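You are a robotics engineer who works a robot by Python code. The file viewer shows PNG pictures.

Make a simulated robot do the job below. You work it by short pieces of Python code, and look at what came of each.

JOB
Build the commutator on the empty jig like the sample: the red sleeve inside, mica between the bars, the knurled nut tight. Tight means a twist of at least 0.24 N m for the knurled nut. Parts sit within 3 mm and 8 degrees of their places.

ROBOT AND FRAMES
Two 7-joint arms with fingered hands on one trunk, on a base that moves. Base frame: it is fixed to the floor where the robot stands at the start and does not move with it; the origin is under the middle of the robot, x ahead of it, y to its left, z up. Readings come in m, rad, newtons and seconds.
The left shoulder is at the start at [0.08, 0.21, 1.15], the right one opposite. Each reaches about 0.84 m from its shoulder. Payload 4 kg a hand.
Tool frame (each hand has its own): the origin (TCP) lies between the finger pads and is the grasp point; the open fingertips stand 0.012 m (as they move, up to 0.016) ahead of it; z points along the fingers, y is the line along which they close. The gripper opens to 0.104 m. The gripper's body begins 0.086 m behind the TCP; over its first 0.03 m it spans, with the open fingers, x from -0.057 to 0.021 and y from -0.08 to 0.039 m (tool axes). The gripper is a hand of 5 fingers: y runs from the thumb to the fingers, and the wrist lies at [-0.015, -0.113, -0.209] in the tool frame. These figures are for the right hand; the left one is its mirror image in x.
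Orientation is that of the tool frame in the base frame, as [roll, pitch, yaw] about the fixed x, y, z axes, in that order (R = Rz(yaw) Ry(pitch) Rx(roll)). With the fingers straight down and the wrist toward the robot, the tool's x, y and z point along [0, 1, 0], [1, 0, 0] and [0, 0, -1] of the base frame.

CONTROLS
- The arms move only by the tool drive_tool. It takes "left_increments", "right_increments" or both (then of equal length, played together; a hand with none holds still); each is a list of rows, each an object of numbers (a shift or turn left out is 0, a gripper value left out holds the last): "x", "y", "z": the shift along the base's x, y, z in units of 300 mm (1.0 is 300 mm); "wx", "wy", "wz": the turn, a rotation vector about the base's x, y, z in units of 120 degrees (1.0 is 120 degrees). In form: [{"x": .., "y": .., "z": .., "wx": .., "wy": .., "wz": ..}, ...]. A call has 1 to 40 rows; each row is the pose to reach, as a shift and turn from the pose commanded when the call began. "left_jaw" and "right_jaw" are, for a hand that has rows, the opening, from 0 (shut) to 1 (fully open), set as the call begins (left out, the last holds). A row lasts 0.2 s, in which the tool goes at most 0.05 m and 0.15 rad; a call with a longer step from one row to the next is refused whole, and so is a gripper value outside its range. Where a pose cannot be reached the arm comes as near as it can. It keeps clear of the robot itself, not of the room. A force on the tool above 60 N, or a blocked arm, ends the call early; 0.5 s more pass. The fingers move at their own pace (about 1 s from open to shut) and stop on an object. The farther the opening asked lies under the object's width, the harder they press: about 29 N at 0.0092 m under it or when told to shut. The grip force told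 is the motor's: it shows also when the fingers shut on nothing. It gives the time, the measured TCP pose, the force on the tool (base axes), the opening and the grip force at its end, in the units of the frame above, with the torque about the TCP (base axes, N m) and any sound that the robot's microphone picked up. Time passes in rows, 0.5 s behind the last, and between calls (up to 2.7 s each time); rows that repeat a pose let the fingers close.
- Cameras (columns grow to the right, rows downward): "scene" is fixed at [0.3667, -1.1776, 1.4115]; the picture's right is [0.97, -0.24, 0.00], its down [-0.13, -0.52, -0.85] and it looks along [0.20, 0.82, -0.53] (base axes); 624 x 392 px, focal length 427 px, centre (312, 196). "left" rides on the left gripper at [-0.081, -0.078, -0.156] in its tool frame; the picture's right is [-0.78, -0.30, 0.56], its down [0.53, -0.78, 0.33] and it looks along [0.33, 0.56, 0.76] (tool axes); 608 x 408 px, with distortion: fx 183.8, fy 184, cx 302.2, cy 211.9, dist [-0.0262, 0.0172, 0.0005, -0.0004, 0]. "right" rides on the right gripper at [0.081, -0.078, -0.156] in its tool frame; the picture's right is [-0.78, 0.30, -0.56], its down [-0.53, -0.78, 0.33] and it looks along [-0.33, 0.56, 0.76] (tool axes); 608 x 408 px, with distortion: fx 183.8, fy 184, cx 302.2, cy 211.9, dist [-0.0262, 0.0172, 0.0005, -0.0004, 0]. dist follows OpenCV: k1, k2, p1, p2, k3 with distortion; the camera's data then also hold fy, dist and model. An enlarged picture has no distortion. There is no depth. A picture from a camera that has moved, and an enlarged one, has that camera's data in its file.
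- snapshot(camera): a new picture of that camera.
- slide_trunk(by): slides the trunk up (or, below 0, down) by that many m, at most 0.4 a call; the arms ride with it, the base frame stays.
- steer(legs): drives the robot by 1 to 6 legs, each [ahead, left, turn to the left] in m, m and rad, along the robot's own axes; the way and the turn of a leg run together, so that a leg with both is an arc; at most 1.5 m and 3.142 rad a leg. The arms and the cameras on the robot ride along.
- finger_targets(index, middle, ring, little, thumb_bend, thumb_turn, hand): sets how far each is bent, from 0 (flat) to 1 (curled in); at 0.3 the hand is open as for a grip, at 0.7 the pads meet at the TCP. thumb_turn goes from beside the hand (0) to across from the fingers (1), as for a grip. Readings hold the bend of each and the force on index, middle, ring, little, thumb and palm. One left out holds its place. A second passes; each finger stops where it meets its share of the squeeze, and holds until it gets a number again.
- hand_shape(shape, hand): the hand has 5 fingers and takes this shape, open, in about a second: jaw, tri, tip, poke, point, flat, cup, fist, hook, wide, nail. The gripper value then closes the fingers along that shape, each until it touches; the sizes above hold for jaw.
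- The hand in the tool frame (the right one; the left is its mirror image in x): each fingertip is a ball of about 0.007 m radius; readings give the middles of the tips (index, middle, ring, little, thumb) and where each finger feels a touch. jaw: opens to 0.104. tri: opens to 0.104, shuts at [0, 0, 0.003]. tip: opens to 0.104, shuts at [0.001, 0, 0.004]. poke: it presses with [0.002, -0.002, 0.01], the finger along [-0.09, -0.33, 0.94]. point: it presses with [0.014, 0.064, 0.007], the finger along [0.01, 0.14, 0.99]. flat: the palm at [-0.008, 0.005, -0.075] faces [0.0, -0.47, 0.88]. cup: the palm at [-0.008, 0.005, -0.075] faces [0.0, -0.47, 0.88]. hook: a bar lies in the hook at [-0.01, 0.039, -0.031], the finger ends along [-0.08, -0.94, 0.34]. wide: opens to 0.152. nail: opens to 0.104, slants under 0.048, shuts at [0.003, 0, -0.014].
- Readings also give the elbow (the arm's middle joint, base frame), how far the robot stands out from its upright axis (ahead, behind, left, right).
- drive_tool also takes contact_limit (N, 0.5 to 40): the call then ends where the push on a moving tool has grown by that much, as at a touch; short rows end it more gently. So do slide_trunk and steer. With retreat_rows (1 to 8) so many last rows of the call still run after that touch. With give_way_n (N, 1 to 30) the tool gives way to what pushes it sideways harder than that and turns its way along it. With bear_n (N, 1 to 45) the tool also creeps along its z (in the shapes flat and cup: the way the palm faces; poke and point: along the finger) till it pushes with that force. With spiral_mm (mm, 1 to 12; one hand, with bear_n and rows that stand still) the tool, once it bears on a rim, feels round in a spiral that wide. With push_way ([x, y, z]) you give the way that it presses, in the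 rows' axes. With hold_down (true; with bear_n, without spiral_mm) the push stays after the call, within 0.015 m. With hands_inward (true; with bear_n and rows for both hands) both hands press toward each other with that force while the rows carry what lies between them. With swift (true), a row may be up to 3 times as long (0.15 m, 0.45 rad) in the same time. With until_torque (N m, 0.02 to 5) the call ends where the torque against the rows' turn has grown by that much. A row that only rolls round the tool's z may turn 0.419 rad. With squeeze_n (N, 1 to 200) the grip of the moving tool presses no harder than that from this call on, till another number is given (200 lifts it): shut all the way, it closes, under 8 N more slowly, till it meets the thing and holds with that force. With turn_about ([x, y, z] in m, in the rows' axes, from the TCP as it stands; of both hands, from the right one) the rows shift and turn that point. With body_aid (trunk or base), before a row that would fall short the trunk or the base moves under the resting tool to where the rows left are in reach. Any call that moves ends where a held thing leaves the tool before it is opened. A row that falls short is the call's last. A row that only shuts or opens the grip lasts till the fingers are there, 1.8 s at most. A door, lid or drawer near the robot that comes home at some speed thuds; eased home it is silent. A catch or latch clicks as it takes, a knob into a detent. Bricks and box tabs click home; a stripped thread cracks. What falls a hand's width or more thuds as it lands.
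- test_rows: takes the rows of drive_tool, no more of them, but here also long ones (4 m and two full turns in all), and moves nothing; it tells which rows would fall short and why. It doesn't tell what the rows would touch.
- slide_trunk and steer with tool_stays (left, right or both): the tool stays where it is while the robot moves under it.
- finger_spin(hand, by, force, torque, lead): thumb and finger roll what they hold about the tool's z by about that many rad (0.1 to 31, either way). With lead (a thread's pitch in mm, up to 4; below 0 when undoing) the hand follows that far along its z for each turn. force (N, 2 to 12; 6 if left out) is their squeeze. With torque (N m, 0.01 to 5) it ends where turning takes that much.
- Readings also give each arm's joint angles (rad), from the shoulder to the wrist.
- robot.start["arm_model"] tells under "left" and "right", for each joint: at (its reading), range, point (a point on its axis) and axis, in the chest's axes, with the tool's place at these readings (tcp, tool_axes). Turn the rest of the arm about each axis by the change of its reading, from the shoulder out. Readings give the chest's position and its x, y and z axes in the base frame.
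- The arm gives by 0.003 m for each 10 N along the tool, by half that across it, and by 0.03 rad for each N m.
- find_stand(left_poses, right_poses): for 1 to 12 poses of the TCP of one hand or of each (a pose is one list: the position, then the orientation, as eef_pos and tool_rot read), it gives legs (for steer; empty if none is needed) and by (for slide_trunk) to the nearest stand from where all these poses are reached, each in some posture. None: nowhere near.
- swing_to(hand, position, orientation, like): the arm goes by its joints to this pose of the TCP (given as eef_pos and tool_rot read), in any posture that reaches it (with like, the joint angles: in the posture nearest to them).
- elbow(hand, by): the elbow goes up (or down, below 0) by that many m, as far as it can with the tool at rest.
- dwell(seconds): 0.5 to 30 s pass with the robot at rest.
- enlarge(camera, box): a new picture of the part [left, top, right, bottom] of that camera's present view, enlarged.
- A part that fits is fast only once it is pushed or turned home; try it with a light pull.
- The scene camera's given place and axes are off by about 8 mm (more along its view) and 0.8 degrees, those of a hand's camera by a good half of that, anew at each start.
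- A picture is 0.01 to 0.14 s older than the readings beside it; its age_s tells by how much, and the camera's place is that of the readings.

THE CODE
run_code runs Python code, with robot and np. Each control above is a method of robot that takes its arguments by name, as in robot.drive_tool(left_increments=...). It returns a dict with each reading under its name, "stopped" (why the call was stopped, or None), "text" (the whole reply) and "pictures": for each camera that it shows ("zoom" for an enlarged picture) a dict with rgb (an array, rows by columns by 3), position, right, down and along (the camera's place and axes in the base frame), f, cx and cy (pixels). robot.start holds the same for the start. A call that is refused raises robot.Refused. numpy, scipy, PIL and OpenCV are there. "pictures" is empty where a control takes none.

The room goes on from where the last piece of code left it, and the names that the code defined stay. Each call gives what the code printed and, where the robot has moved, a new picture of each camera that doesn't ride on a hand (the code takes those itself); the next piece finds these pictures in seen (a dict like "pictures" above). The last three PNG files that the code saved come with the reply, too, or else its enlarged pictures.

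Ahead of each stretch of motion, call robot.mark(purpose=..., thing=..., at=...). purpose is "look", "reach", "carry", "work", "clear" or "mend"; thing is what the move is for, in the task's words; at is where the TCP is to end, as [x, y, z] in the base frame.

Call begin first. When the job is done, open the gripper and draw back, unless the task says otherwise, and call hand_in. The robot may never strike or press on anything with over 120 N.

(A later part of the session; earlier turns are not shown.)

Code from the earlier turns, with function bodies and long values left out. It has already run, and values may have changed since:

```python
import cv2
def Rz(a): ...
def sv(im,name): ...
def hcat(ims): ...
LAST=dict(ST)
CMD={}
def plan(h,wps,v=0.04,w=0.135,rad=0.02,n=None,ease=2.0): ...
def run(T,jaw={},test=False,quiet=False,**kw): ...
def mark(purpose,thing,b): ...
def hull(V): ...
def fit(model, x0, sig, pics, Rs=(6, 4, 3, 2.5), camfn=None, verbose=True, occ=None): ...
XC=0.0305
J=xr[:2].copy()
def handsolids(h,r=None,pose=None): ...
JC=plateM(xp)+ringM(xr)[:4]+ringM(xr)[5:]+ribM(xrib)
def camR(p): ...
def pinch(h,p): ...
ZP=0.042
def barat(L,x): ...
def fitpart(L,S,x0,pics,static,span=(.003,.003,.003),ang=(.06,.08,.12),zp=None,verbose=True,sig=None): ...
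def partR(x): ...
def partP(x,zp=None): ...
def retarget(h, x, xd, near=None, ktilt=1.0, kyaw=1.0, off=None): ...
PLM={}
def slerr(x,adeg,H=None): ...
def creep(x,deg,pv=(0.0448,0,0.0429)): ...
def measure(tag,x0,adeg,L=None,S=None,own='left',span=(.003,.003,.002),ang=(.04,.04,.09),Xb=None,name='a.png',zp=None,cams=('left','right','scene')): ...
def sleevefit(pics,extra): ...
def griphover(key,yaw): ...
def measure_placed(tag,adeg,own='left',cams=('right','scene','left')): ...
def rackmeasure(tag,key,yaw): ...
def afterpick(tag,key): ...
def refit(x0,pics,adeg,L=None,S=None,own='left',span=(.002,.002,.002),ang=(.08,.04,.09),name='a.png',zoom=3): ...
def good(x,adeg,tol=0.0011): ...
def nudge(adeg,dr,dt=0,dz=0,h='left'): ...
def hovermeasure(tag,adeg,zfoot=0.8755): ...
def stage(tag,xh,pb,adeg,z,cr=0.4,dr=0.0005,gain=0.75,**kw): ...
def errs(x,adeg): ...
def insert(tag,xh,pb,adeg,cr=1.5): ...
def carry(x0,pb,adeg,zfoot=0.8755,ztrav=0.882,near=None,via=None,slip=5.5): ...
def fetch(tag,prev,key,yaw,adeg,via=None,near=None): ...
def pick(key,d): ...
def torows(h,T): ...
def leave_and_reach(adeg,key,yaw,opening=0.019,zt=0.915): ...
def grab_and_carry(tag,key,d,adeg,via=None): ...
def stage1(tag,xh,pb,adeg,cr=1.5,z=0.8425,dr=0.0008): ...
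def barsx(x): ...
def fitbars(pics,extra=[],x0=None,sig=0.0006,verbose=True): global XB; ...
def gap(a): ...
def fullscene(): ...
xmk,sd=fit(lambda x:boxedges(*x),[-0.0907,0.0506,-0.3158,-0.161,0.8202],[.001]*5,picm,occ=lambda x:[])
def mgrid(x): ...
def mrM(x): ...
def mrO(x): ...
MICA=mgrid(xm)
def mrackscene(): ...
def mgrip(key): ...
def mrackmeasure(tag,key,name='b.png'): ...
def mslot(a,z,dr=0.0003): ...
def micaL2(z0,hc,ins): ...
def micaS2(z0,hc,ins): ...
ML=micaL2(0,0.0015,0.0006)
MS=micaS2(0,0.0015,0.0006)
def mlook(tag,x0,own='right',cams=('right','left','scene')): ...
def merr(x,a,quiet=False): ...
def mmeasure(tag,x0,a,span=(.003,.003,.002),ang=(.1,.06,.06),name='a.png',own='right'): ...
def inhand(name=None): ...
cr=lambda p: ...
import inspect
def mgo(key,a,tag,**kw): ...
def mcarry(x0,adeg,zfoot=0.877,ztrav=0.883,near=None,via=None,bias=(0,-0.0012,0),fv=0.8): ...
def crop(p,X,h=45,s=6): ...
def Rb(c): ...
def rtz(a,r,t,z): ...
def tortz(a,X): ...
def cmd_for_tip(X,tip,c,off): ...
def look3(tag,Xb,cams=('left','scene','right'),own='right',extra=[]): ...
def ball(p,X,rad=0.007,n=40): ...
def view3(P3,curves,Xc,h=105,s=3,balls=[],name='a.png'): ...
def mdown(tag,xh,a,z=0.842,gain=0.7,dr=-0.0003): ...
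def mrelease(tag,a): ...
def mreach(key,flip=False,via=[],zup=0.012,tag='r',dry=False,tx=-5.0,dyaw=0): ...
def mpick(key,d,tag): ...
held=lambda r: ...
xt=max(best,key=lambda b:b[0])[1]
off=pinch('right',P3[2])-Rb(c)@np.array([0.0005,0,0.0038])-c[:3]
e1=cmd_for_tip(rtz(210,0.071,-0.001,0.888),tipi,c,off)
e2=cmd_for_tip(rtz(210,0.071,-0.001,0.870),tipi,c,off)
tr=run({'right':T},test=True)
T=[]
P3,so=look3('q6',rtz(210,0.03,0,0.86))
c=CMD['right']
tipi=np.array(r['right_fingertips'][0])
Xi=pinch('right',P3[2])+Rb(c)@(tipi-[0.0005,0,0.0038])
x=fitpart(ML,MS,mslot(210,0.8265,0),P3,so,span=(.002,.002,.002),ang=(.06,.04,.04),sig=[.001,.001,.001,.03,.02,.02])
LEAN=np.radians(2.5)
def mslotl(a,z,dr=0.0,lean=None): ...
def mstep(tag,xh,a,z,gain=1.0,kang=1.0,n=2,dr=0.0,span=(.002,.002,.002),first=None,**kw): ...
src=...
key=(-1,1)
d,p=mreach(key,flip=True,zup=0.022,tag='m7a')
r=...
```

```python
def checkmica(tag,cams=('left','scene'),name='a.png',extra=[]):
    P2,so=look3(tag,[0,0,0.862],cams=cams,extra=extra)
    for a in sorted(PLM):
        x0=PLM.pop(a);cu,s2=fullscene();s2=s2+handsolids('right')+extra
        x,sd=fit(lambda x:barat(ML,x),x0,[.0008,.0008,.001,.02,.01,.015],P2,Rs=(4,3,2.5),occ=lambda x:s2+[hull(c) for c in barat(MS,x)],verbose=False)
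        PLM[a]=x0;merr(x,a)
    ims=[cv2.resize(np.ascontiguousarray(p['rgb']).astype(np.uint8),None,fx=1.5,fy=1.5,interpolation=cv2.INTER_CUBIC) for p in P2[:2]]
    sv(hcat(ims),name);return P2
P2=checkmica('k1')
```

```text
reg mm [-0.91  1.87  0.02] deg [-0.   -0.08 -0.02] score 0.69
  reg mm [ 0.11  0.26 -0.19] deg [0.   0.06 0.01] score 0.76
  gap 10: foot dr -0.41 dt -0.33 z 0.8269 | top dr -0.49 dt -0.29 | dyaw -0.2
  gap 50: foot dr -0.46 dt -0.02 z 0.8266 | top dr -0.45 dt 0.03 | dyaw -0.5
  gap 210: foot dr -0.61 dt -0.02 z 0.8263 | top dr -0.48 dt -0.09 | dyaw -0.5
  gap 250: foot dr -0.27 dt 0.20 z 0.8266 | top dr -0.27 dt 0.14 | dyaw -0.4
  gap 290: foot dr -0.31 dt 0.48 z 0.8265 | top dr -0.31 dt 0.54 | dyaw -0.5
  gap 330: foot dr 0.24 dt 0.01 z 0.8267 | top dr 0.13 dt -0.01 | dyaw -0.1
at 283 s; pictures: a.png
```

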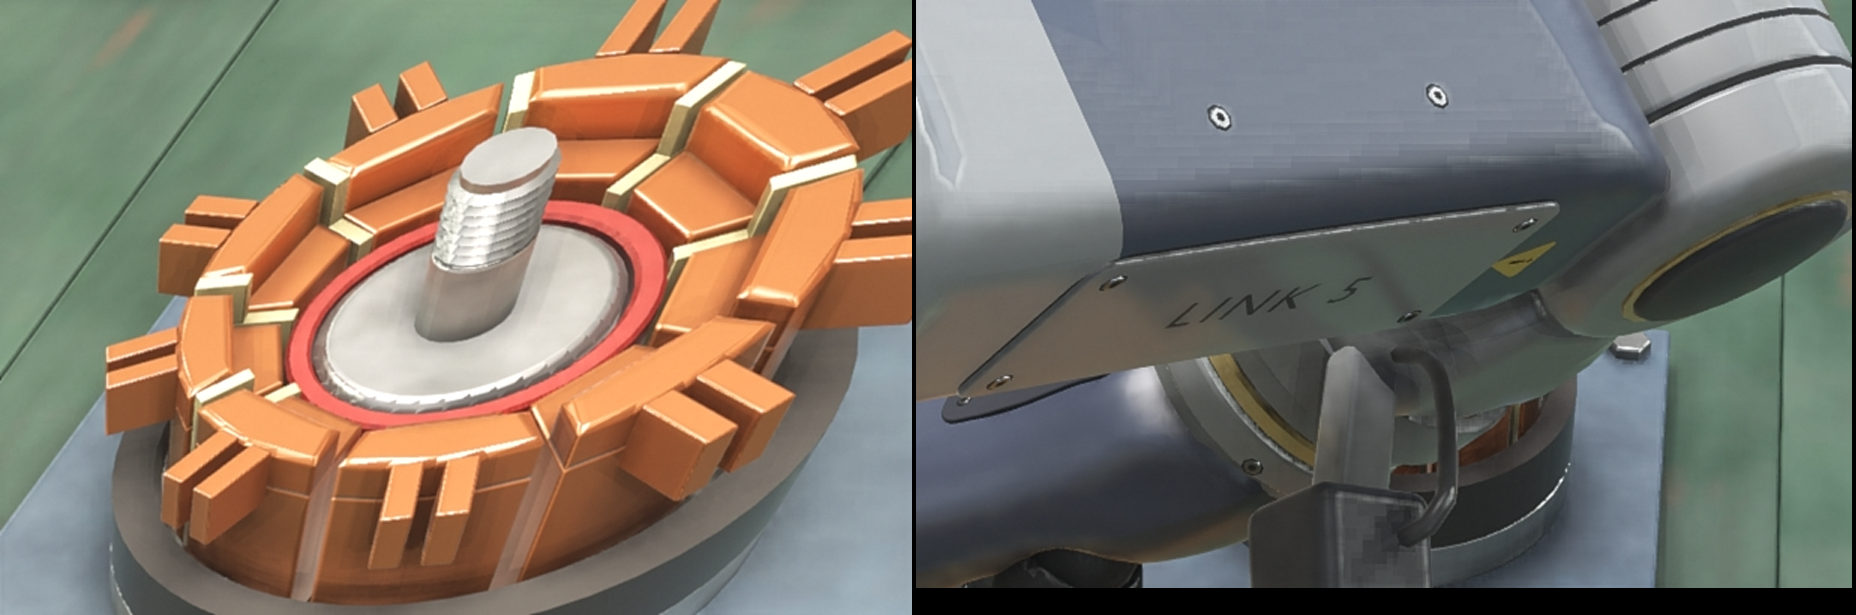

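```python
xh,pics=mgo(key,170,'m7d',bias=(0.0003,0.0015,-0.0008),near=np.radians(74))
```

```text
rows 16 stud clearance mm 14.2
t=286.8 right: at [-0.0349  0.0072  0.9234] yaw 74.1 | meas-cmd mm [-1.2  1.2  3.4] rot deg [-0.03  0.52  0.21] | F [-0.6  0.5 -0.1] T [ 0.01 -0.02 -0.02] open 0.0 grip 4.9 ff [5.4, 0.1, 0.0, 0.0, 5.4, 0.0] stopped None
    {'right_touch': [[0.0014, 0.0, 0.0038], None, None, None, [0.0018, -0.0021, 0.004]], "right joints allow a turn about the tool's z of": [0.0, -3.142]}
  reg Rm7d [ 0.6  0.1 -0.8] 0.7;  reg Lm7d [-0.9  1.9 -0. ] 0.66;  reg Sm7d [ 0.1  0.7 -0.5] 0.74;
  part [-0.031   0.0072  0.8778] yaw 170.0 tilt rad/tan 1.6 1.7 sd [0.12 0.24 0.12] [0.7 0.4 0.3] score [np.float64(0.76), np.float64(0.92), np.float64(0.75)]
  gap 170: foot dr -0.02 dt 1.05 z 0.8778 | top dr 1.19 dt -0.12 | dyaw -0.4
  pinch in mica [33.5 -0.7 39.9]
at 287 s; pictures: scene, a.png
```

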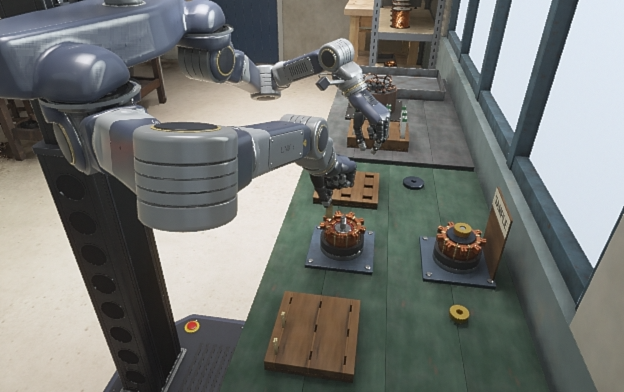

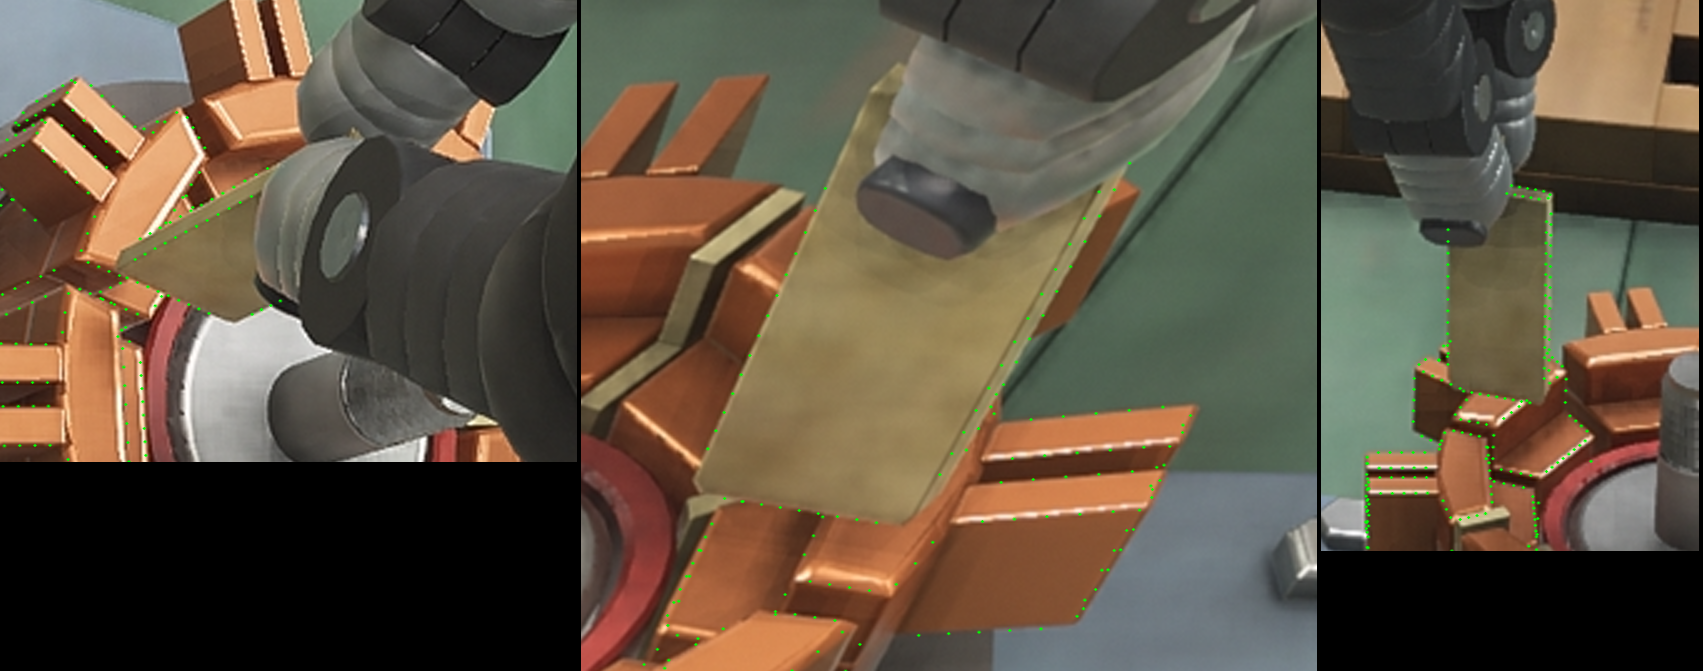

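```python
xh,pics=mstep('m7f',xh,170,0.8625,gain=0.7,kang=0.8,first=0.003,n=2,dr=0.0,contact_limit=2.5)
f,t,dy=merr(xh,170,True)
if not LAST['stopped'] and xh[2]<0.8645 and abs(f[1])<0.001 and abs(t[1])<0.0015 and -0.001<f[0]<0.0015:
    xh,pics=mdown('m7g',xh,170,z=0.8415,dr=-0.0002)
```

```text
t=287.9 right: at [-0.0339  0.0081  0.9062] yaw 74.5 | meas-cmd mm [0.4 2.2 1.5] rot deg [0.04 0.14 0.17] | F [-0.2  0.   0. ] T [-0.02  0.    0.  ] open 0.0 grip 5.2 ff [5.3, 0.0, 0.1, 0.0, 5.3, 0.1] stopped None
    {'right_touch': [[0.0018, 0.0003, 0.0033], None, None, None, [0.0006, -0.002, 0.0035]], "right joints allow a turn about the tool's z of": [0.0, 0.0]}
  reg Rm7f [ 0.1  0.  -0.1] 0.69;  reg Lm7f [-0.9  1.9 -0.1] 0.66;  reg Sm7f [ 0.   0.7 -0.5] 0.73;
  part [-0.0316  0.0072  0.8613] yaw 169.7 tilt rad/tan 0.1 2.6 sd [0.14 0.27 0.23] [0.8 0.5 0.3] score [np.float64(0.75), np.float64(0.78), np.float64(0.72)]
  gap 170: foot dr -0.22 dt 0.09 z 0.8614 | top dr 1.72 dt 0.00 | dyaw -0.7
  pinch in mica [33.5 -0.9 39.7]
t=289.1 right: at [-0.0353  0.0067  0.8854] yaw 75.2 | meas-cmd mm [-1.   0.9  0.5] rot deg [ 0.19 -0.01 -0.18] | F [ 0.7 -0.7  0.2] T [-0.02  0.   -0.01] open 0.0 grip 4.6 ff [5.6, 0.0, 0.1, 0.1, 5.3, 0.0] stopped None
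    {'right_touch': [[0.0014, -0.0004, 0.0033], None, None, None, [-0.0001, -0.0019, 0.003]], "right joints allow a turn about the tool's z of": [0.0, 0.0]}
  reg Rm7g [-0.5 -1.5 -1.2] 0.69;  reg Lm7g [-0.9  1.9  0.1] 0.68;  reg Sm7g [ 0.1  0.8 -0.6] 0.71;
  part [-0.0323  0.0064  0.8409] yaw 174.7 tilt rad/tan -1.3 2.5 sd [0.26 0.39 0.39] [1.8 0.9 0.7] score [np.float64(0.7), np.float64(0.61), np.float64(0.7)]
  gap 170: foot dr 0.54 dt -0.17 z 0.8410 | top dr 2.32 dt 0.95 | dyaw 4.2
  pinch in mica [33.8 -1.  39.6]
at 289 s; pictures: scene, a.png
```

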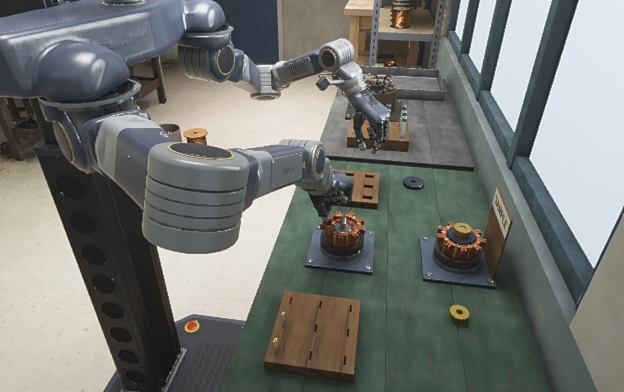

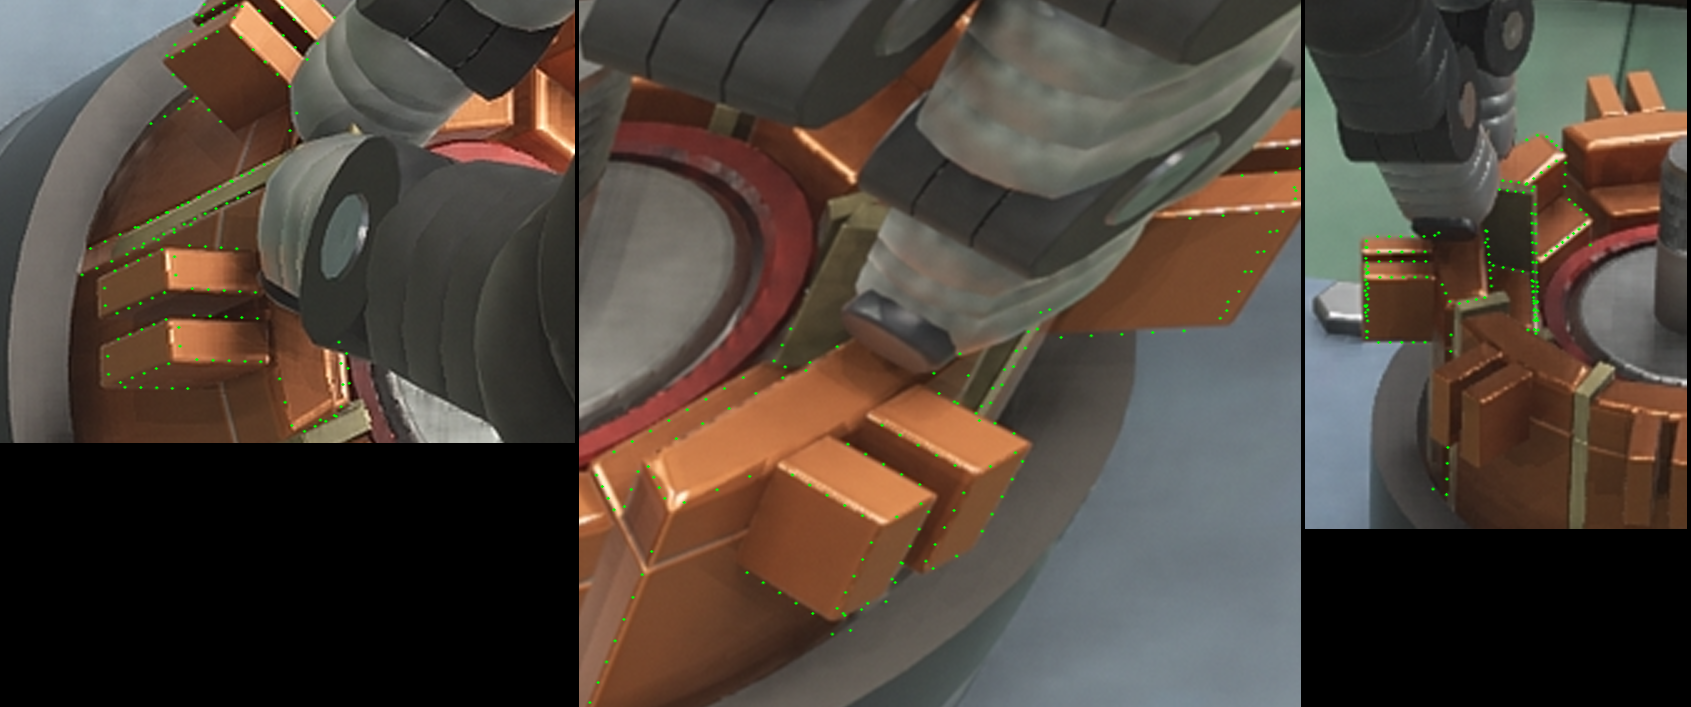

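```python
for c in JC:
    rr=np.linalg.norm(c[:,:2]-J,axis=1)
    if len(c)>20 and rr.std()<1e-3 and c[:,2].std()<1e-4:print(round(rr.mean()*1000,2),round(c[:,2].mean(),4),len(c))
```

```text
47.04 0.8387 90
40.25 0.8387 90
38.78 0.8213 90
18.04 0.8213 50
47.04 0.8213 90
at 289 s; pictures: none, as the robot has not moved
```

```python
xh,pics=mrelease('m7h',170)
```

```text
reg Rm7h [-0.4 -1.4 -1.3] 0.66;  reg Lm7h [-0.9  1.8 -0.2] 0.7;  reg Sm7h [ 0.1  0.8 -0.5] 0.74;
  part [-0.0305  0.007   0.8267] yaw 169.7 tilt rad/tan -0.2 0.3 sd [0.09 0.18 0.19] [1.5 0.4 0.3] score [np.float64(0.95), np.float64(0.75), np.float64(0.88)]
  gap 170: foot dr 0.40 dt -0.11 z 0.8267 | top dr 0.64 dt 0.07 | dyaw -0.7
0.0158 [0.1, 0.0, 0.1, 0.0, 0.4, 0.1]
at 291 s; pictures: scene, b.png
```

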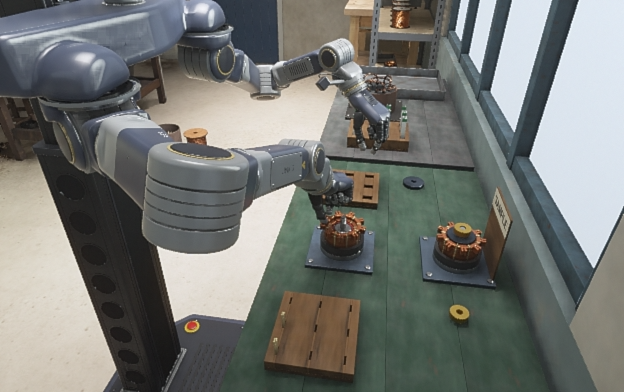

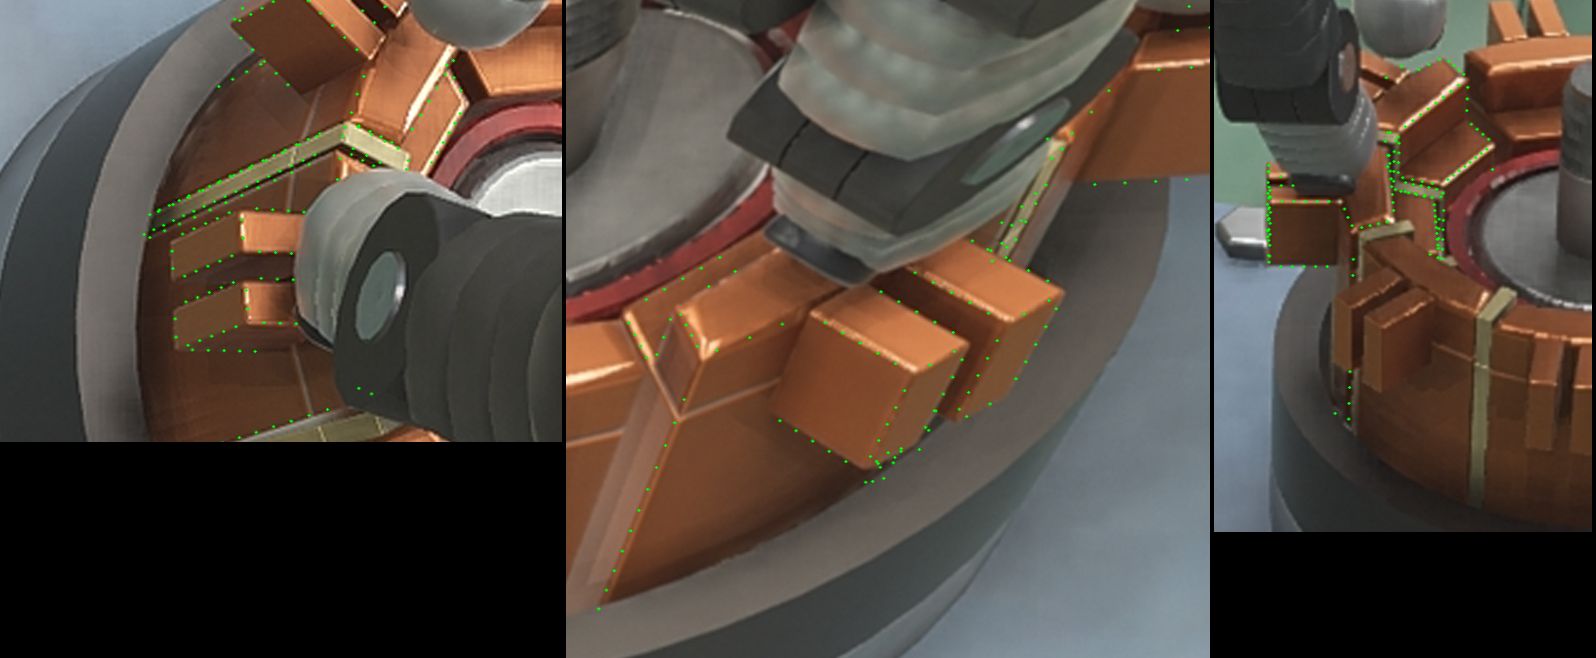

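```python
PLM[170]=mslot(170,0.8265,0.0004)
fitbars(pics,handsolids('right'),sig=0.0004)
print(LAST['right_joint angles'],[j['range'] for j in robot.start['arm_model']['right']['joints']] if isinstance(robot.start['arm_model']['right'],dict) and 'joints' in robot.start['arm_model']['right'] else robot.start['arm_model']['right'])
c=CMD['right'].copy();tx=np.radians(-5)
for key,a in(((-1,0),130),((-1,-1),90)):
  for flip in(True,False):
    gp=mgrip(key);y0=np.radians(-6.2+180*flip);y1=np.radians(a-96.2) if flip else np.radians(a+83.8);X=rtz(a,0.034,0,0.92)
    wp=[[*c[:2],0.90],[*gp[:2],0.89,y0,tx,0],[*gp[:2],0.85],[*gp[:2],0.915],[-0.05,0.0,0.925,y0+(y1-y0)*.8],[*X,y1],[*X[:2],0.885]]
    T=plan('right',wp,n=40,ease=1,rad=0.002)
    print(a,flip,run({'right':T},test=True))
```

```text
fit [(434, 0.49), (551, 0.5), (713, 0.49)]
  bars dr [-0.1  0.3  0.1  0.5  0.3 -0.2  0.8 -0.6  0. ] 
       dt [ 0.4  0.3  0.3 -0.2 -0.3 -0.3 -0.1  0.  -0.2] 
     dyaw [ 0.1  0.8 -1.   1.1  0.4  2.   1.   1.3  2.9] z 0.8214
  gaps {10: (np.float64(0.29), np.float64(3.42)), 50: (np.float64(0.36), np.float64(3.26)), 90: (np.float64(0.22), np.float64(3.28)), 130: (np.float64(0.12), np.float64(2.94)), 170: (np.float64(-0.19), np.float64(3.27)), 210: (np.float64(-0.44), np.float64(3.25)), 250: (np.float64(0.12), np.float64(3.31)), 290: (np.float64(-0.25), np.float64(3.29)), 330: (np.float64(0.04), np.float64(2.54))}
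[0.649, 1.667, -1.904, 1.981, 1.414, -0.469, 0.077] {'at': [1.55055, 1.40063, -0.49026, 1.74062, 1.48545, -2.01254, 0.03072], 'range': [[-1.8675, 1.8675], [-1.15192, 2.16421], [-2.56563, 2.56563], [0.03491, 2.56563], [-2.86234, 2.86234], [-2.00713, 2.00713], [-3.00197, 3.00197]], 'point': [[0.0776, -0.2073, 0.0707], [0.0777, -0.2075, 0.0007], [0.0796, -0.2962, -0.0143], [0.0744, -0.5004, -0.0669], [0.1167, -0.4776, 0.0186], [0.211, -0.4714, 0.1994], [0.2532, -0.4715, 0.1436]], 'axis': [[0.002, -0.0022, -1.0], [-0.9998, -0.0203, -0.0019], [0.0203, -0.9857, -0.1672], [-0.8813, -0.0966, 0.4626], [0.4619, 0.0306, 0.8864], [0.0244, -0.9995, 0.0218], [0.604, -0.0027, -0.797]], 'slides': [False, False, False, False, False, False, False], 'tcp': [0.325, -0.4571, -0.0096], 'tool_axes': [[0.0001, 1.0, -0.0033], [1.0, 0.0, 0.0028], [0.0028, -0.0033, -1.0]]}
130 True ['every row is in reach']
130 False ["right hand would fall short: row 13, 14 (row 13: the arm would meet the robot's body; short by 0.021 m and 0.052 rad; another posture of the arm reaches the last pose; with body_aid the robot looks for a place from which the rows are in reach)"]
90 True ["right hand would fall short: row 29 (row 29: the arm would meet the robot's body; short by 0.016 m and 0.14 rad; another posture of the arm reaches the last pose; with body_aid the robot looks for a place from which the rows are in reach)"]
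90 False ['every row is in reach']
at 291 s; pictures: scene
```

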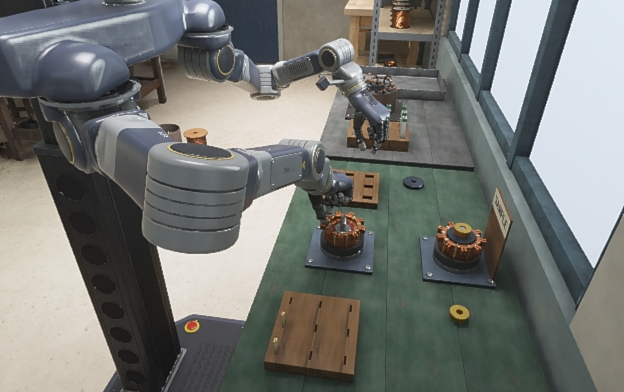

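```python
key=(-1,0)
d,p=mreach(key,flip=True,zup=0.018,tag='m8a',tx=-4.5)
if d is not None and np.abs(d[:2]).max()<0.003:
    r=mpick(key,d*[0.7,0.7,1]+[0,0,0.0003],'m8')
    if held(r):xh,pics=mgo(key,130,'m8d',bias=(0.0003,0.0015,-0.0008),near=np.radians(34),via=(-0.041,0.0),fv=0.82)
```

```text
rows 15 stud clearance mm 19.5
t=293.9 right: at [-0.0775 -0.2429  0.867 ] yaw 173.6 | meas-cmd mm [-0.6  0.8  0.9] rot deg [-0.23 -0.19  0.2 ] | F [0.7 0.3 0. ] T [-0.03 -0.01 -0.01] open 0.0152 grip 0.0 ff [0.1, 0.1, 0.0, 0.0, 0.0, 0.0] stopped None
    {"right joints allow a turn about the tool's z of": [2.094, -1.047]}
  reg mm [ 2.16 -0.82 -1.13] deg [-0.05  0.07 -0.11] score 0.84
  to go mm [  0.9  -0.1 -15.2] pinch-cmd [-0.9  1.5 -4.8]
  reg mm [ 3.25 -0.82 -0.65] deg [-0.08  0.06 -0.16] score 0.86
  to go mm [ 1.1  0.3 -1.2] pinch-cmd [-1.7  1.2 -3.9]
t=296.4 right: at [-0.0769 -0.242   0.8532] yaw 173.5 | meas-cmd mm [-1.4  1.7  2. ] rot deg [-0.06  0.03  0.33] | F [-0.6  0.7  0.1] T [0.04 0.02 0.01] open 0.0004 grip 5.2 ff [7.0, 0.0, 0.1, 0.0, 7.2, 0.1] stopped None
    {'right_touch': [[0.0017, -0.0014, 0.0036], None, None, None, [-0.0002, -0.0042, 0.0041]], "right joints allow a turn about the tool's z of": [2.094, -1.047]}
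  reg mm [ 2.73 -0.56 -0.78] deg [ 0.    0.06 -0.16] score 0.74
  to go mm [ 0.   0.1 -1.7] pinch-cmd [-1.4  1.4 -3.4]
  rows 21 stud clearance mm 13.0
t=301.5 right: at [-0.0242  0.0274  0.923 ] yaw 33.9 | meas-cmd mm [-1.   1.   2.3] rot deg [ 0.09  0.14 -0.01] | F [ 0.4 -0.3 -0.8] T [-0.    0.01 -0.01] open 0.0004 grip 4.5 ff [7.3, 0.0, 0.0, 0.0, 7.4, 0.0] stopped None
    {'right_touch': [[0.001, -0.0008, 0.0031], None, None, None, [0.0009, -0.0035, 0.0042]], "right joints allow a turn about the tool's z of": [1.92, -3.84]}
  reg Rm8d [-0.5  0.9 -0.2] 0.74;  reg Lm8d [-0.9  2.   0.1] 0.69;  reg Sm8d [ 0.1 -0.   0.1] 0.74;
  part [-0.0223  0.0256  0.8761] yaw 133.4 tilt rad/tan -1.4 2.7 sd [0.12 0.17 0.15] [0.4 0.2 0.4] score [np.float64(0.83), np.float64(0.81), np.float64(0.69)]
  gap 130: foot dr 0.62 dt 0.32 z 0.8761 | top dr 2.51 dt 1.49 | dyaw 3.4
  pinch in mica [33.5 -1.7 41.3]
at 301 s; pictures: scene, b.png, a.png
```

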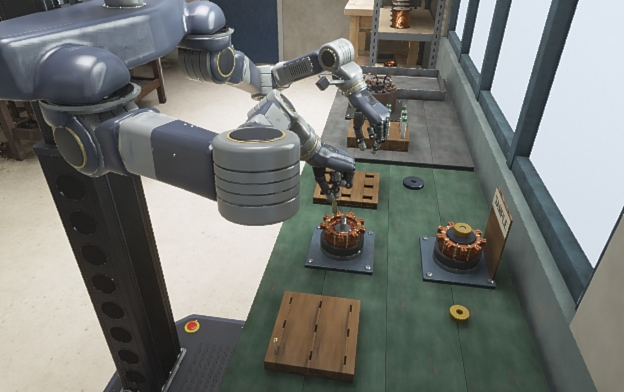

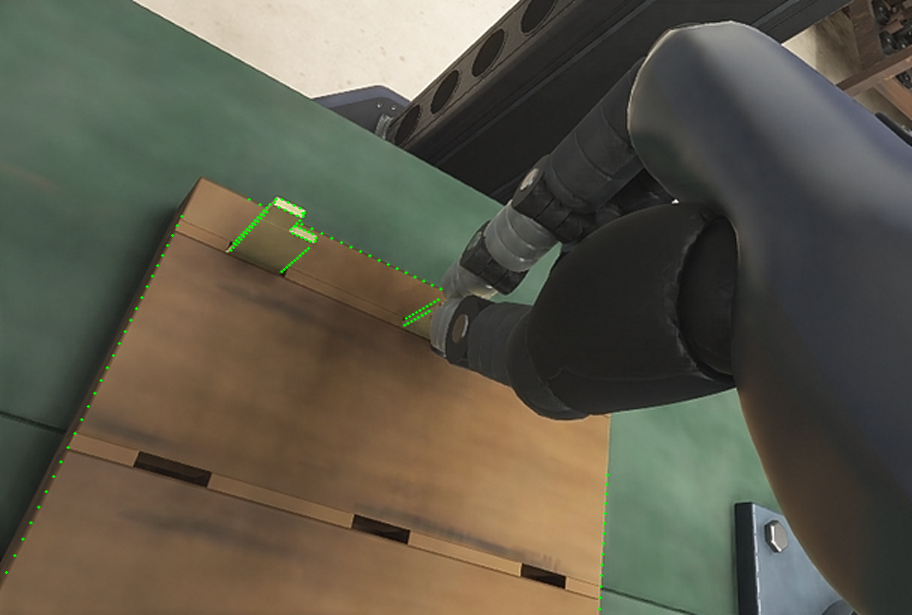

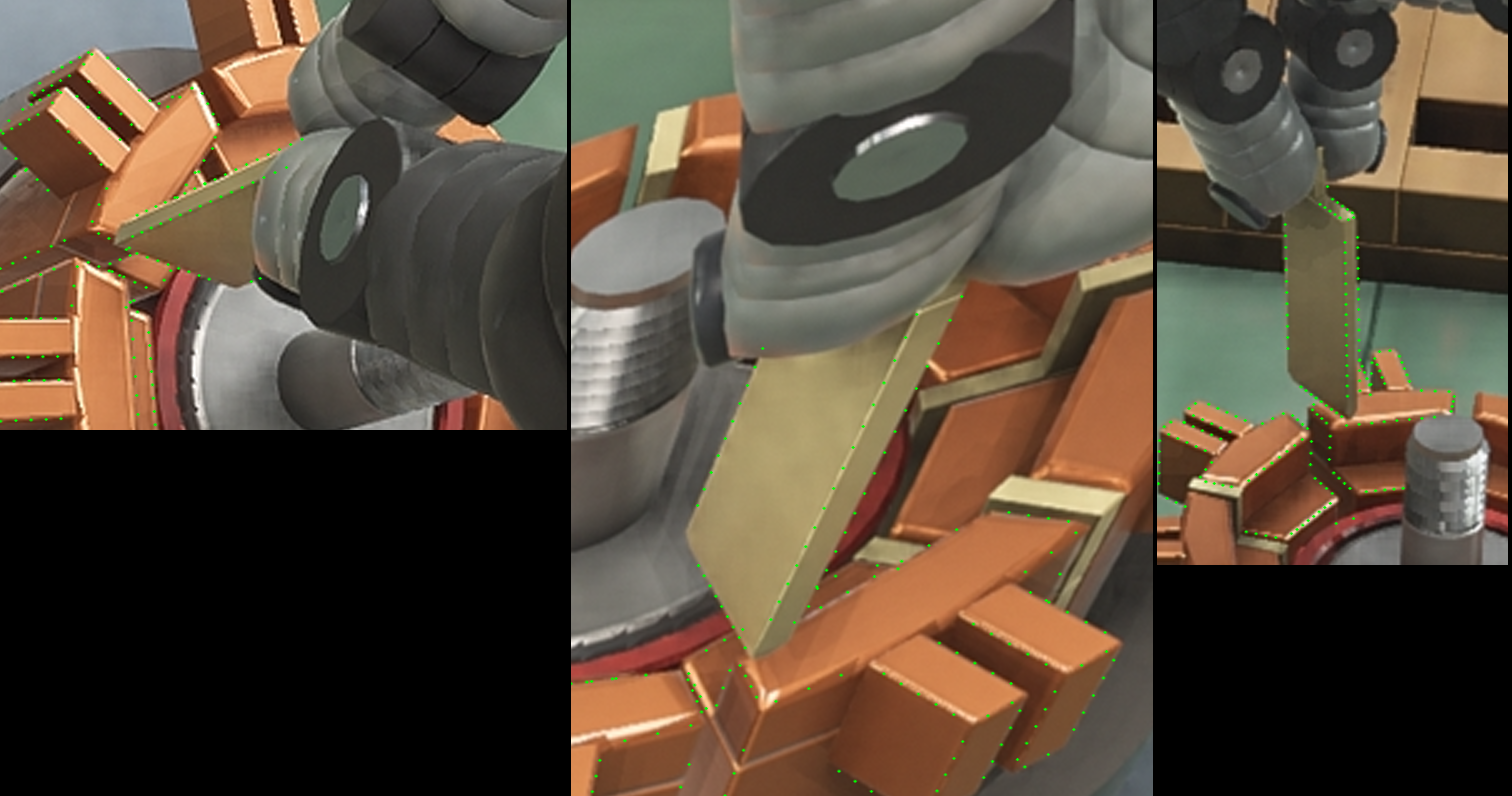

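```python
xh,pics=mstep('m8f',xh,130,0.8625,gain=0.7,kang=0.85,first=0.002,n=2,dr=0.0,contact_limit=2.5)
f,t,dy=merr(xh,130,True)
if not LAST['stopped'] and xh[2]<0.8645 and abs(f[1])<0.001 and abs(t[1])<0.0015 and -0.001<f[0]<0.0015:
    xh,pics=mdown('m8g',xh,130,z=0.8405,dr=-0.0003)
```

```text
t=302.7 right: at [-0.0224  0.0277  0.9089] yaw 31.2 | meas-cmd mm [-0.6  0.8  1.8] rot deg [ 0.23  0.08 -0.09] | F [-0.1  0.3 -0.2] T [-0.    0.01  0.01] open 0.0004 grip 5.3 ff [7.4, 0.0, 0.0, 0.0, 7.3, 0.0] stopped None
    {'right_touch': [[0.0009, -0.0008, 0.0039], None, None, None, [0.0018, -0.0021, 0.0037]], "right joints allow a turn about the tool's z of": [1.92, -3.84]}
  reg Rm8f [-0.5 -0.3 -0.5] 0.73;  reg Lm8f [-0.9  1.9 -0.1] 0.68;  reg Sm8f [ 0.1  0.4 -0.3] 0.75;
  part [-0.0223  0.0256  0.8613] yaw 130.5 tilt rad/tan -1.8 4.0 sd [0.12 0.16 0.25] [0.5 0.3 0.4] score [np.float64(0.86), np.float64(0.74), np.float64(0.75)]
  gap 130: foot dr -0.38 dt 0.12 z 0.8614 | top dr 2.52 dt 1.48 | dyaw 0.5
  pinch in mica [33.4 -1.6 42. ]
t=304.3 right: at [-0.0218  0.0262  0.8873] yaw 30.7 | meas-cmd mm [-1.  -0.9  1. ] rot deg [ 0.13 -0.22  0.07] | F [-0.4  0.7  0.3] T [0.05 0.01 0.  ] open 0.0004 grip 5.4 ff [7.6, 0.0, 0.0, 0.0, 7.3, 0.0] stopped None
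    {'right_touch': [[0.0012, -0.0012, 0.0043], None, None, None, [0.0009, -0.0023, 0.0037]], "right joints allow a turn about the tool's z of": [1.92, -0.698]}
  reg Rm8g [-1.1  1.2 -1.5] 0.7;  reg Lm8g [-0.8  1.6 -0.5] 0.69;  reg Sm8g [ 0.1  0.5 -0.3] 0.74;
  part [-0.0206  0.0248  0.8397] yaw 130.5 tilt rad/tan -0.7 1.5 sd [0.13 0.19 0.3 ] [0.8 0.3 0.5] score [np.float64(0.87), np.float64(0.86), np.float64(0.88)]
  gap 130: foot dr -0.31 dt 0.11 z 0.8397 | top dr 0.77 dt 0.65 | dyaw 0.4
  pinch in mica [33.5 -1.6 41.9]
at 304 s; pictures: scene, a.png
```

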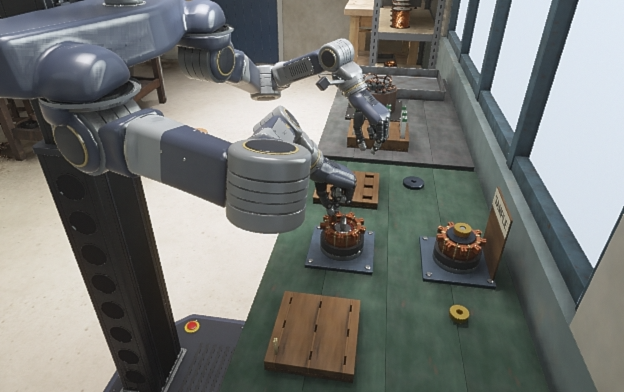

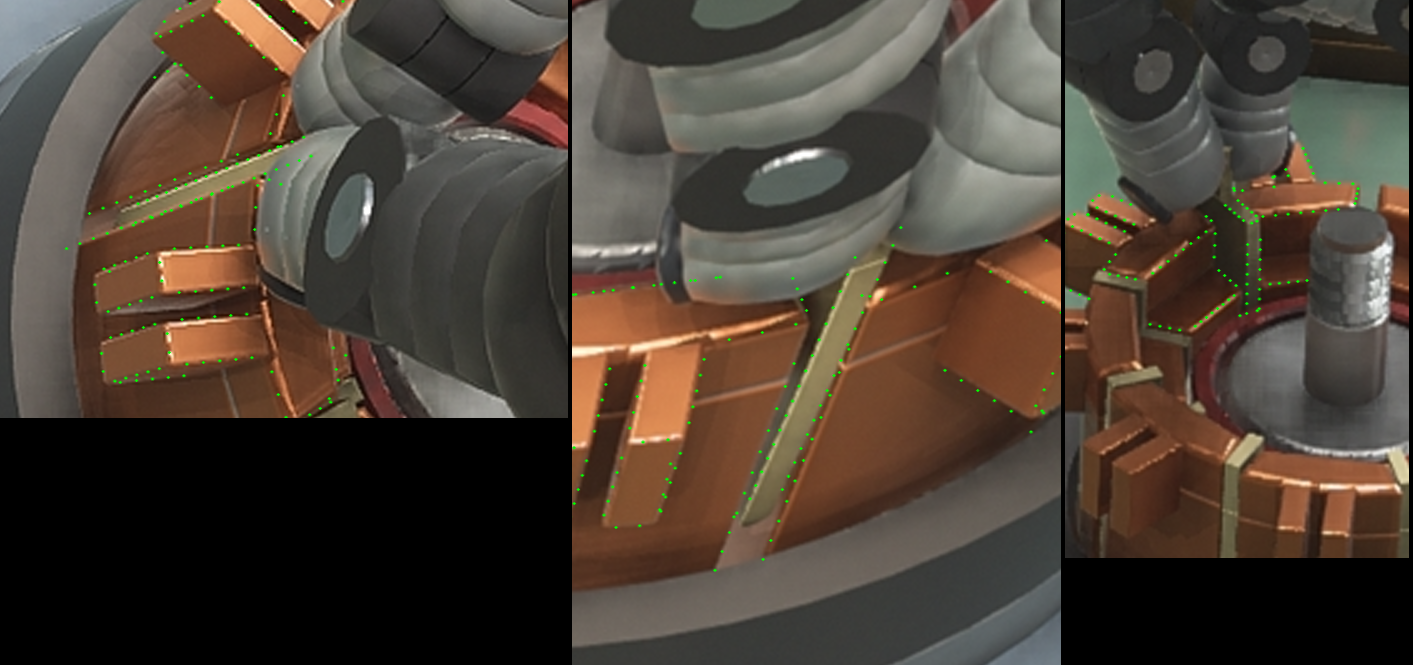

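```python
xh,pics=mrelease('m8h',130)
```

```text
reg Rm8h [-1.   1.2 -1.5] 0.72;  reg Lm8h [-0.9  1.6 -0.3] 0.7;  reg Sm8h [ 0.1  0.5 -0.3] 0.74;
  part [-0.0198  0.0249  0.8267] yaw 129.6 tilt rad/tan -0.1 0.3 sd [0.08 0.1  0.12] [0.7 0.2 0.4] score [np.float64(0.87), np.float64(0.86), np.float64(0.89)]
  gap 130: foot dr 0.13 dt -0.10 z 0.8267 | top dr 0.39 dt -0.01 | dyaw -0.4
0.0145 [0.0, 0.1, 0.0, 0.1, 0.0, 0.0]
at 306 s; pictures: scene, b.png
```

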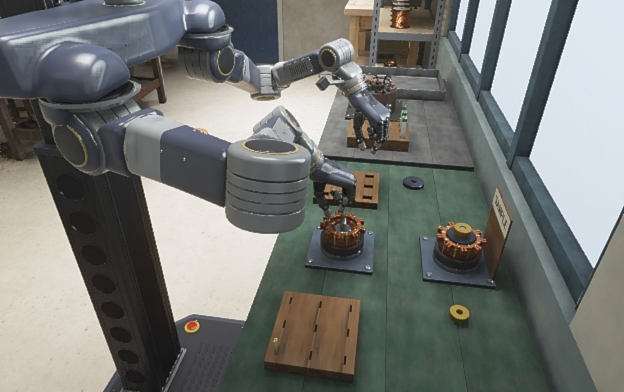

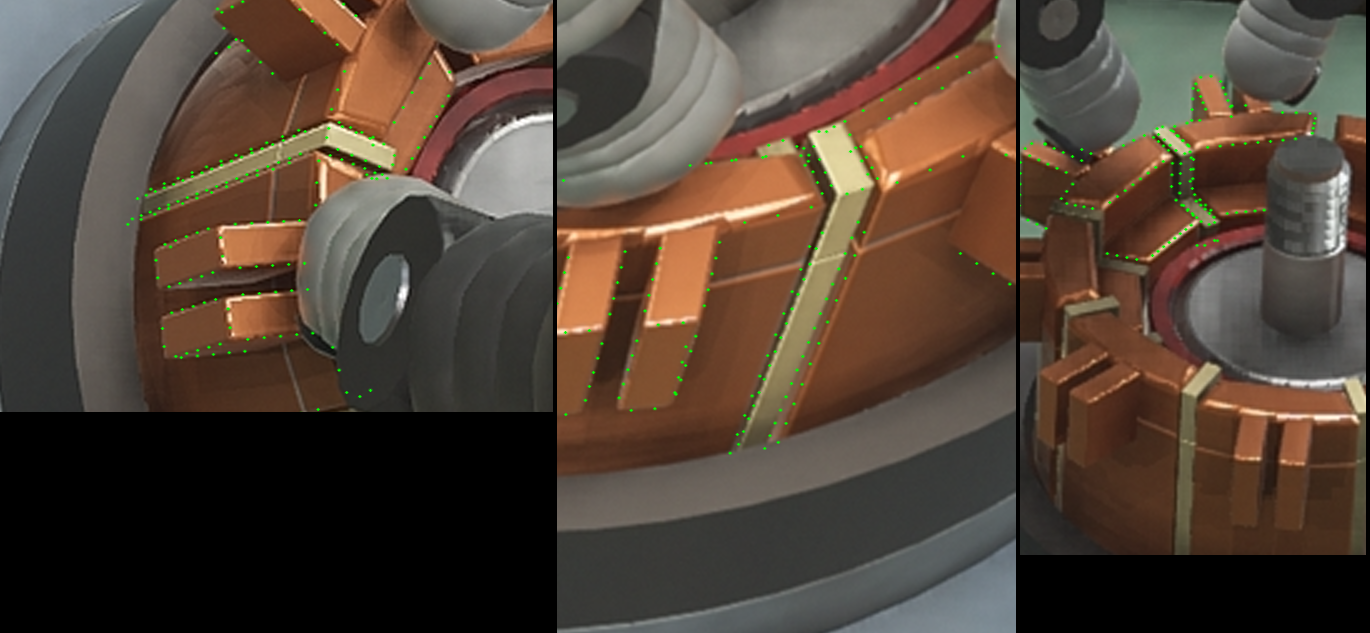

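```python
PLM[130]=mslot(130,0.8265,0.0003)
fitbars(pics,handsolids('right'),sig=0.0004)
key=(-1,-1)
d,p=mreach(key,flip=False,zup=0.024,via=[[-0.025,-0.03,0.911,np.radians(25),np.radians(-4.5),0]],tag='m9a',tx=-5)
if d is not None and np.abs(d[:2]).max()<0.003:
    r=mpick(key,d*[0.7,0.7,1]+[0,0,0.0003],'m9')
```

```text
fit [(376, 0.46), (428, 0.45), (738, 0.46)]
  bars dr [-0.1  0.3  0.2  0.5  0.3 -0.1  0.7 -0.5 -0. ] 
       dt [ 0.4  0.2  0.3  0.  -0.3 -0.2 -0.2  0.1 -0.1] 
     dyaw [ 0.3  1.  -1.   0.5  0.1  2.1  1.2  0.9  2.4] z 0.8213
  gaps {10: (np.float64(0.3), np.float64(3.3)), 50: (np.float64(0.33), np.float64(3.14)), 90: (np.float64(0.21), np.float64(3.27)), 130: (np.float64(0.21), np.float64(3.24)), 170: (np.float64(-0.12), np.float64(3.24)), 210: (np.float64(-0.37), np.float64(3.29)), 250: (np.float64(0.08), np.float64(3.19)), 290: (np.float64(-0.18), np.float64(3.36)), 330: (np.float64(0.08), np.float64(2.73))}
  rows 12 stud clearance mm 9.2
t=308.6 right: at [-0.0802 -0.2994  0.8656] yaw -6.3 | meas-cmd mm [-3.9 -0.5 -0.5] rot deg [0.33 0.11 0.08] | F [ 0.5 -1.1  0. ] T [-0.04 -0.01  0.01] open 0.015 grip 0.1 ff [0.1, 0.1, 0.0, 0.1, 0.1, 0.0] stopped None
    {"right joints allow a turn about the tool's z of": [1.745, -0.175]}
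  reg mm [-1.53  1.26 -0.68] deg [-0.01 -0.   -0.11] score 0.94
  to go mm [  1.2   1.7 -16. ] pinch-cmd [-1.8 -0.1 -4. ]
  reg mm [-0.47  1.4  -0.19] deg [-0.05 -0.01 -0.06] score 0.96
  to go mm [-0.5 -0.5  0.3] pinch-cmd [-1.   0.9 -4.7]
t=310.6 right: at [-0.0771 -0.2971  0.8507] yaw -6.3 | meas-cmd mm [-1.6  0.7  0.3] rot deg [0.33 0.11 0.08] | F [ 0.6 -0.6 -0.3] T [-0.01 -0.03  0.  ] open 0.0002 grip 5.4 ff [4.6, 0.0, 0.0, 0.0, 4.5, 0.0] stopped None
    {'left_mean force': [0.17, -0.11, 0.05], 'right_mean force': [-0.09, 0.02, -0.07], 'right_touch': [[0.0005, 0.001, 0.0033], None, None, None, [0.0012, -0.0004, 0.003]], "right joints allow a turn about the tool's z of": [1.745, -0.349]}
  reg mm [-0.39  0.97 -0.36] deg [ 0.04 -0.06  0.01] score 0.89
  to go mm [-0.7  0.   0.4] pinch-cmd [-0.8  0.3 -4.7]
at 311 s; pictures: scene, b.png
```

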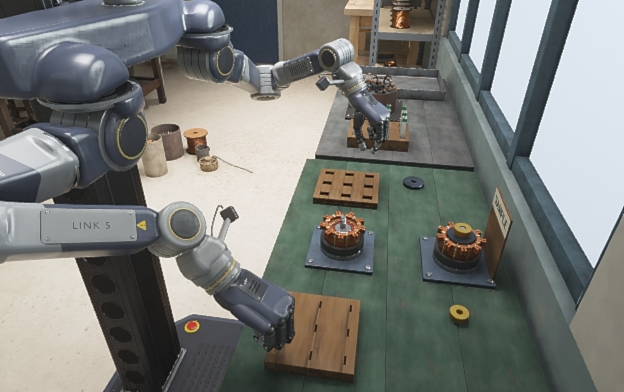

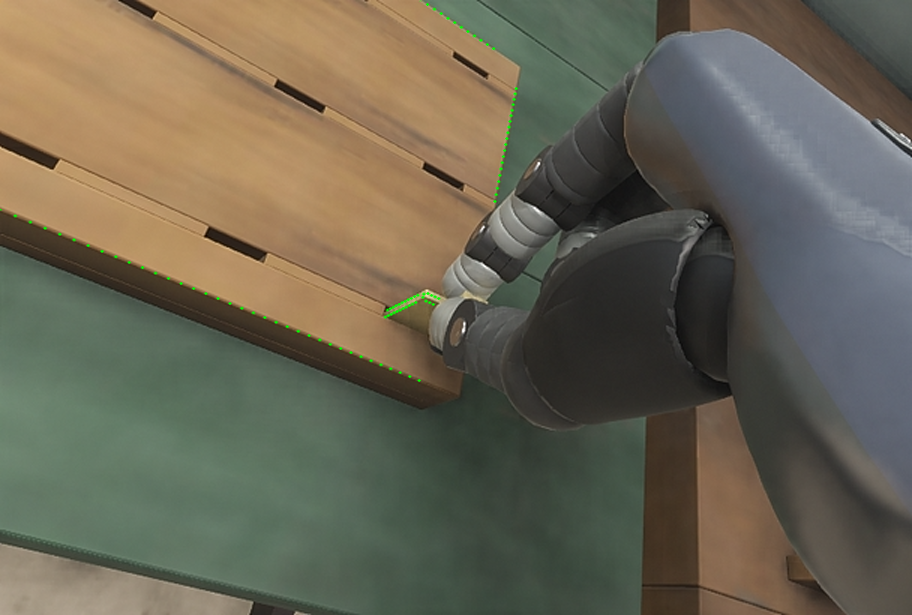

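```python
xh,pics=mgo(key,90,'m9d',bias=(0.0003,0.0,0),near=np.radians(174),via=(-0.036,0.022),fv=0.9)
```

```text
rows 26 stud clearance mm 11.6
["right hand would fall short: row 5 (row 5: the arm would meet the robot's body; short by 0.009 m and 0.087 rad; another posture of the arm reaches the last pose; with body_aid the robot looks for a place from which the rows are in reach)"]
at 311 s; pictures: scene
```

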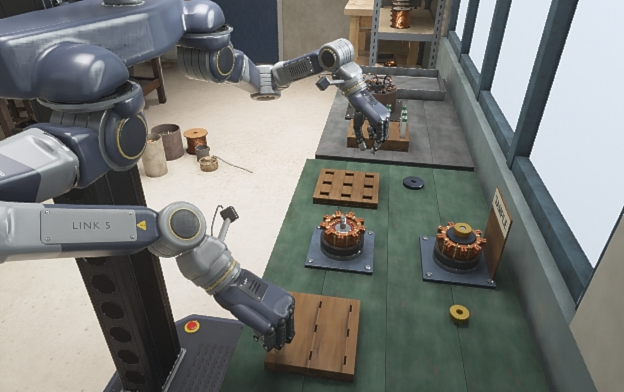

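```python
x0=MICA[key].copy();x0[4:]=0;c=CMD['right'].copy()
e=retarget('right',x0,mslotl(90,0.877),near=np.radians(174));e[:3]+=[0.0003,0,0];zt=e[2]+0.006
print(xmk)
def clear_stud(T,x0,c):
    P0=(np.array([[x,0,0] for x in np.linspace(.0231,.0379,5)])-[XC,0,ZP])@partR(x0).T+partP(x0)-c[:3];dmin=1;zmin=1
    for k in range(len(T)-1):
        for f in np.linspace(0,1,6):
            t=T[k]*(1-f)+T[k+1]*f;P=P0@(Rb(t)@Rb(c).T).T+t[:3];rr=np.linalg.norm(P[:,:2]-J,axis=1).min()
            if P[:,2].min()<0.894:dmin=min(dmin,rr-0.006)
            if rr<0.065:zmin=min(zmin,P[:,2].min())
    return round(dmin*1000,1),round(zmin,4)
opts={}
for nm,wp,rad in[('A',[[c[0],c[1],c[2]+0.03],[-0.02,-0.25,c[2]+0.055,np.radians(25)],[0.04,-0.08,zt,np.radians(105),*e[4:]],[0.038,0.025,zt,np.radians(155)],[e[0],e[1],zt,e[3]],e],[0.008,0.03,0.04,0.025,0.006]),
              ('B',[[c[0],c[1],c[2]+0.03],[-0.045,-0.25,c[2]+0.05,np.radians(25)],[-0.04,-0.08,zt,np.radians(105),*e[4:]],[-0.036,0.025,zt,np.radians(155)],[e[0],e[1],zt,e[3]],e],[0.008,0.03,0.04,0.025,0.006])]:
    T=plan('right',wp,v=0.03,w=0.145,rad=rad);s=c.copy();s[2]+=0.004;T=np.vstack([s[None],T,T[-1:]]);opts[nm]=T
    print(nm,len(T),clear_stud(T,x0,c),run({'right':T},test=True))
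```

```text
[-0.0908  0.0507 -0.3161 -0.1609  0.8204]
A 26 (np.float64(11.9), np.float64(0.8768)) ['every row is in reach']
B 26 (np.float64(11.9), np.float64(0.8768)) ["right hand would fall short: row 7 (row 7: the arm would meet the robot's body; short by 0.01 m and 0.087 rad; another posture of the arm reaches the last pose; with body_aid the robot looks for a place from which the rows are in reach)"]
at 311 s; pictures: scene
```

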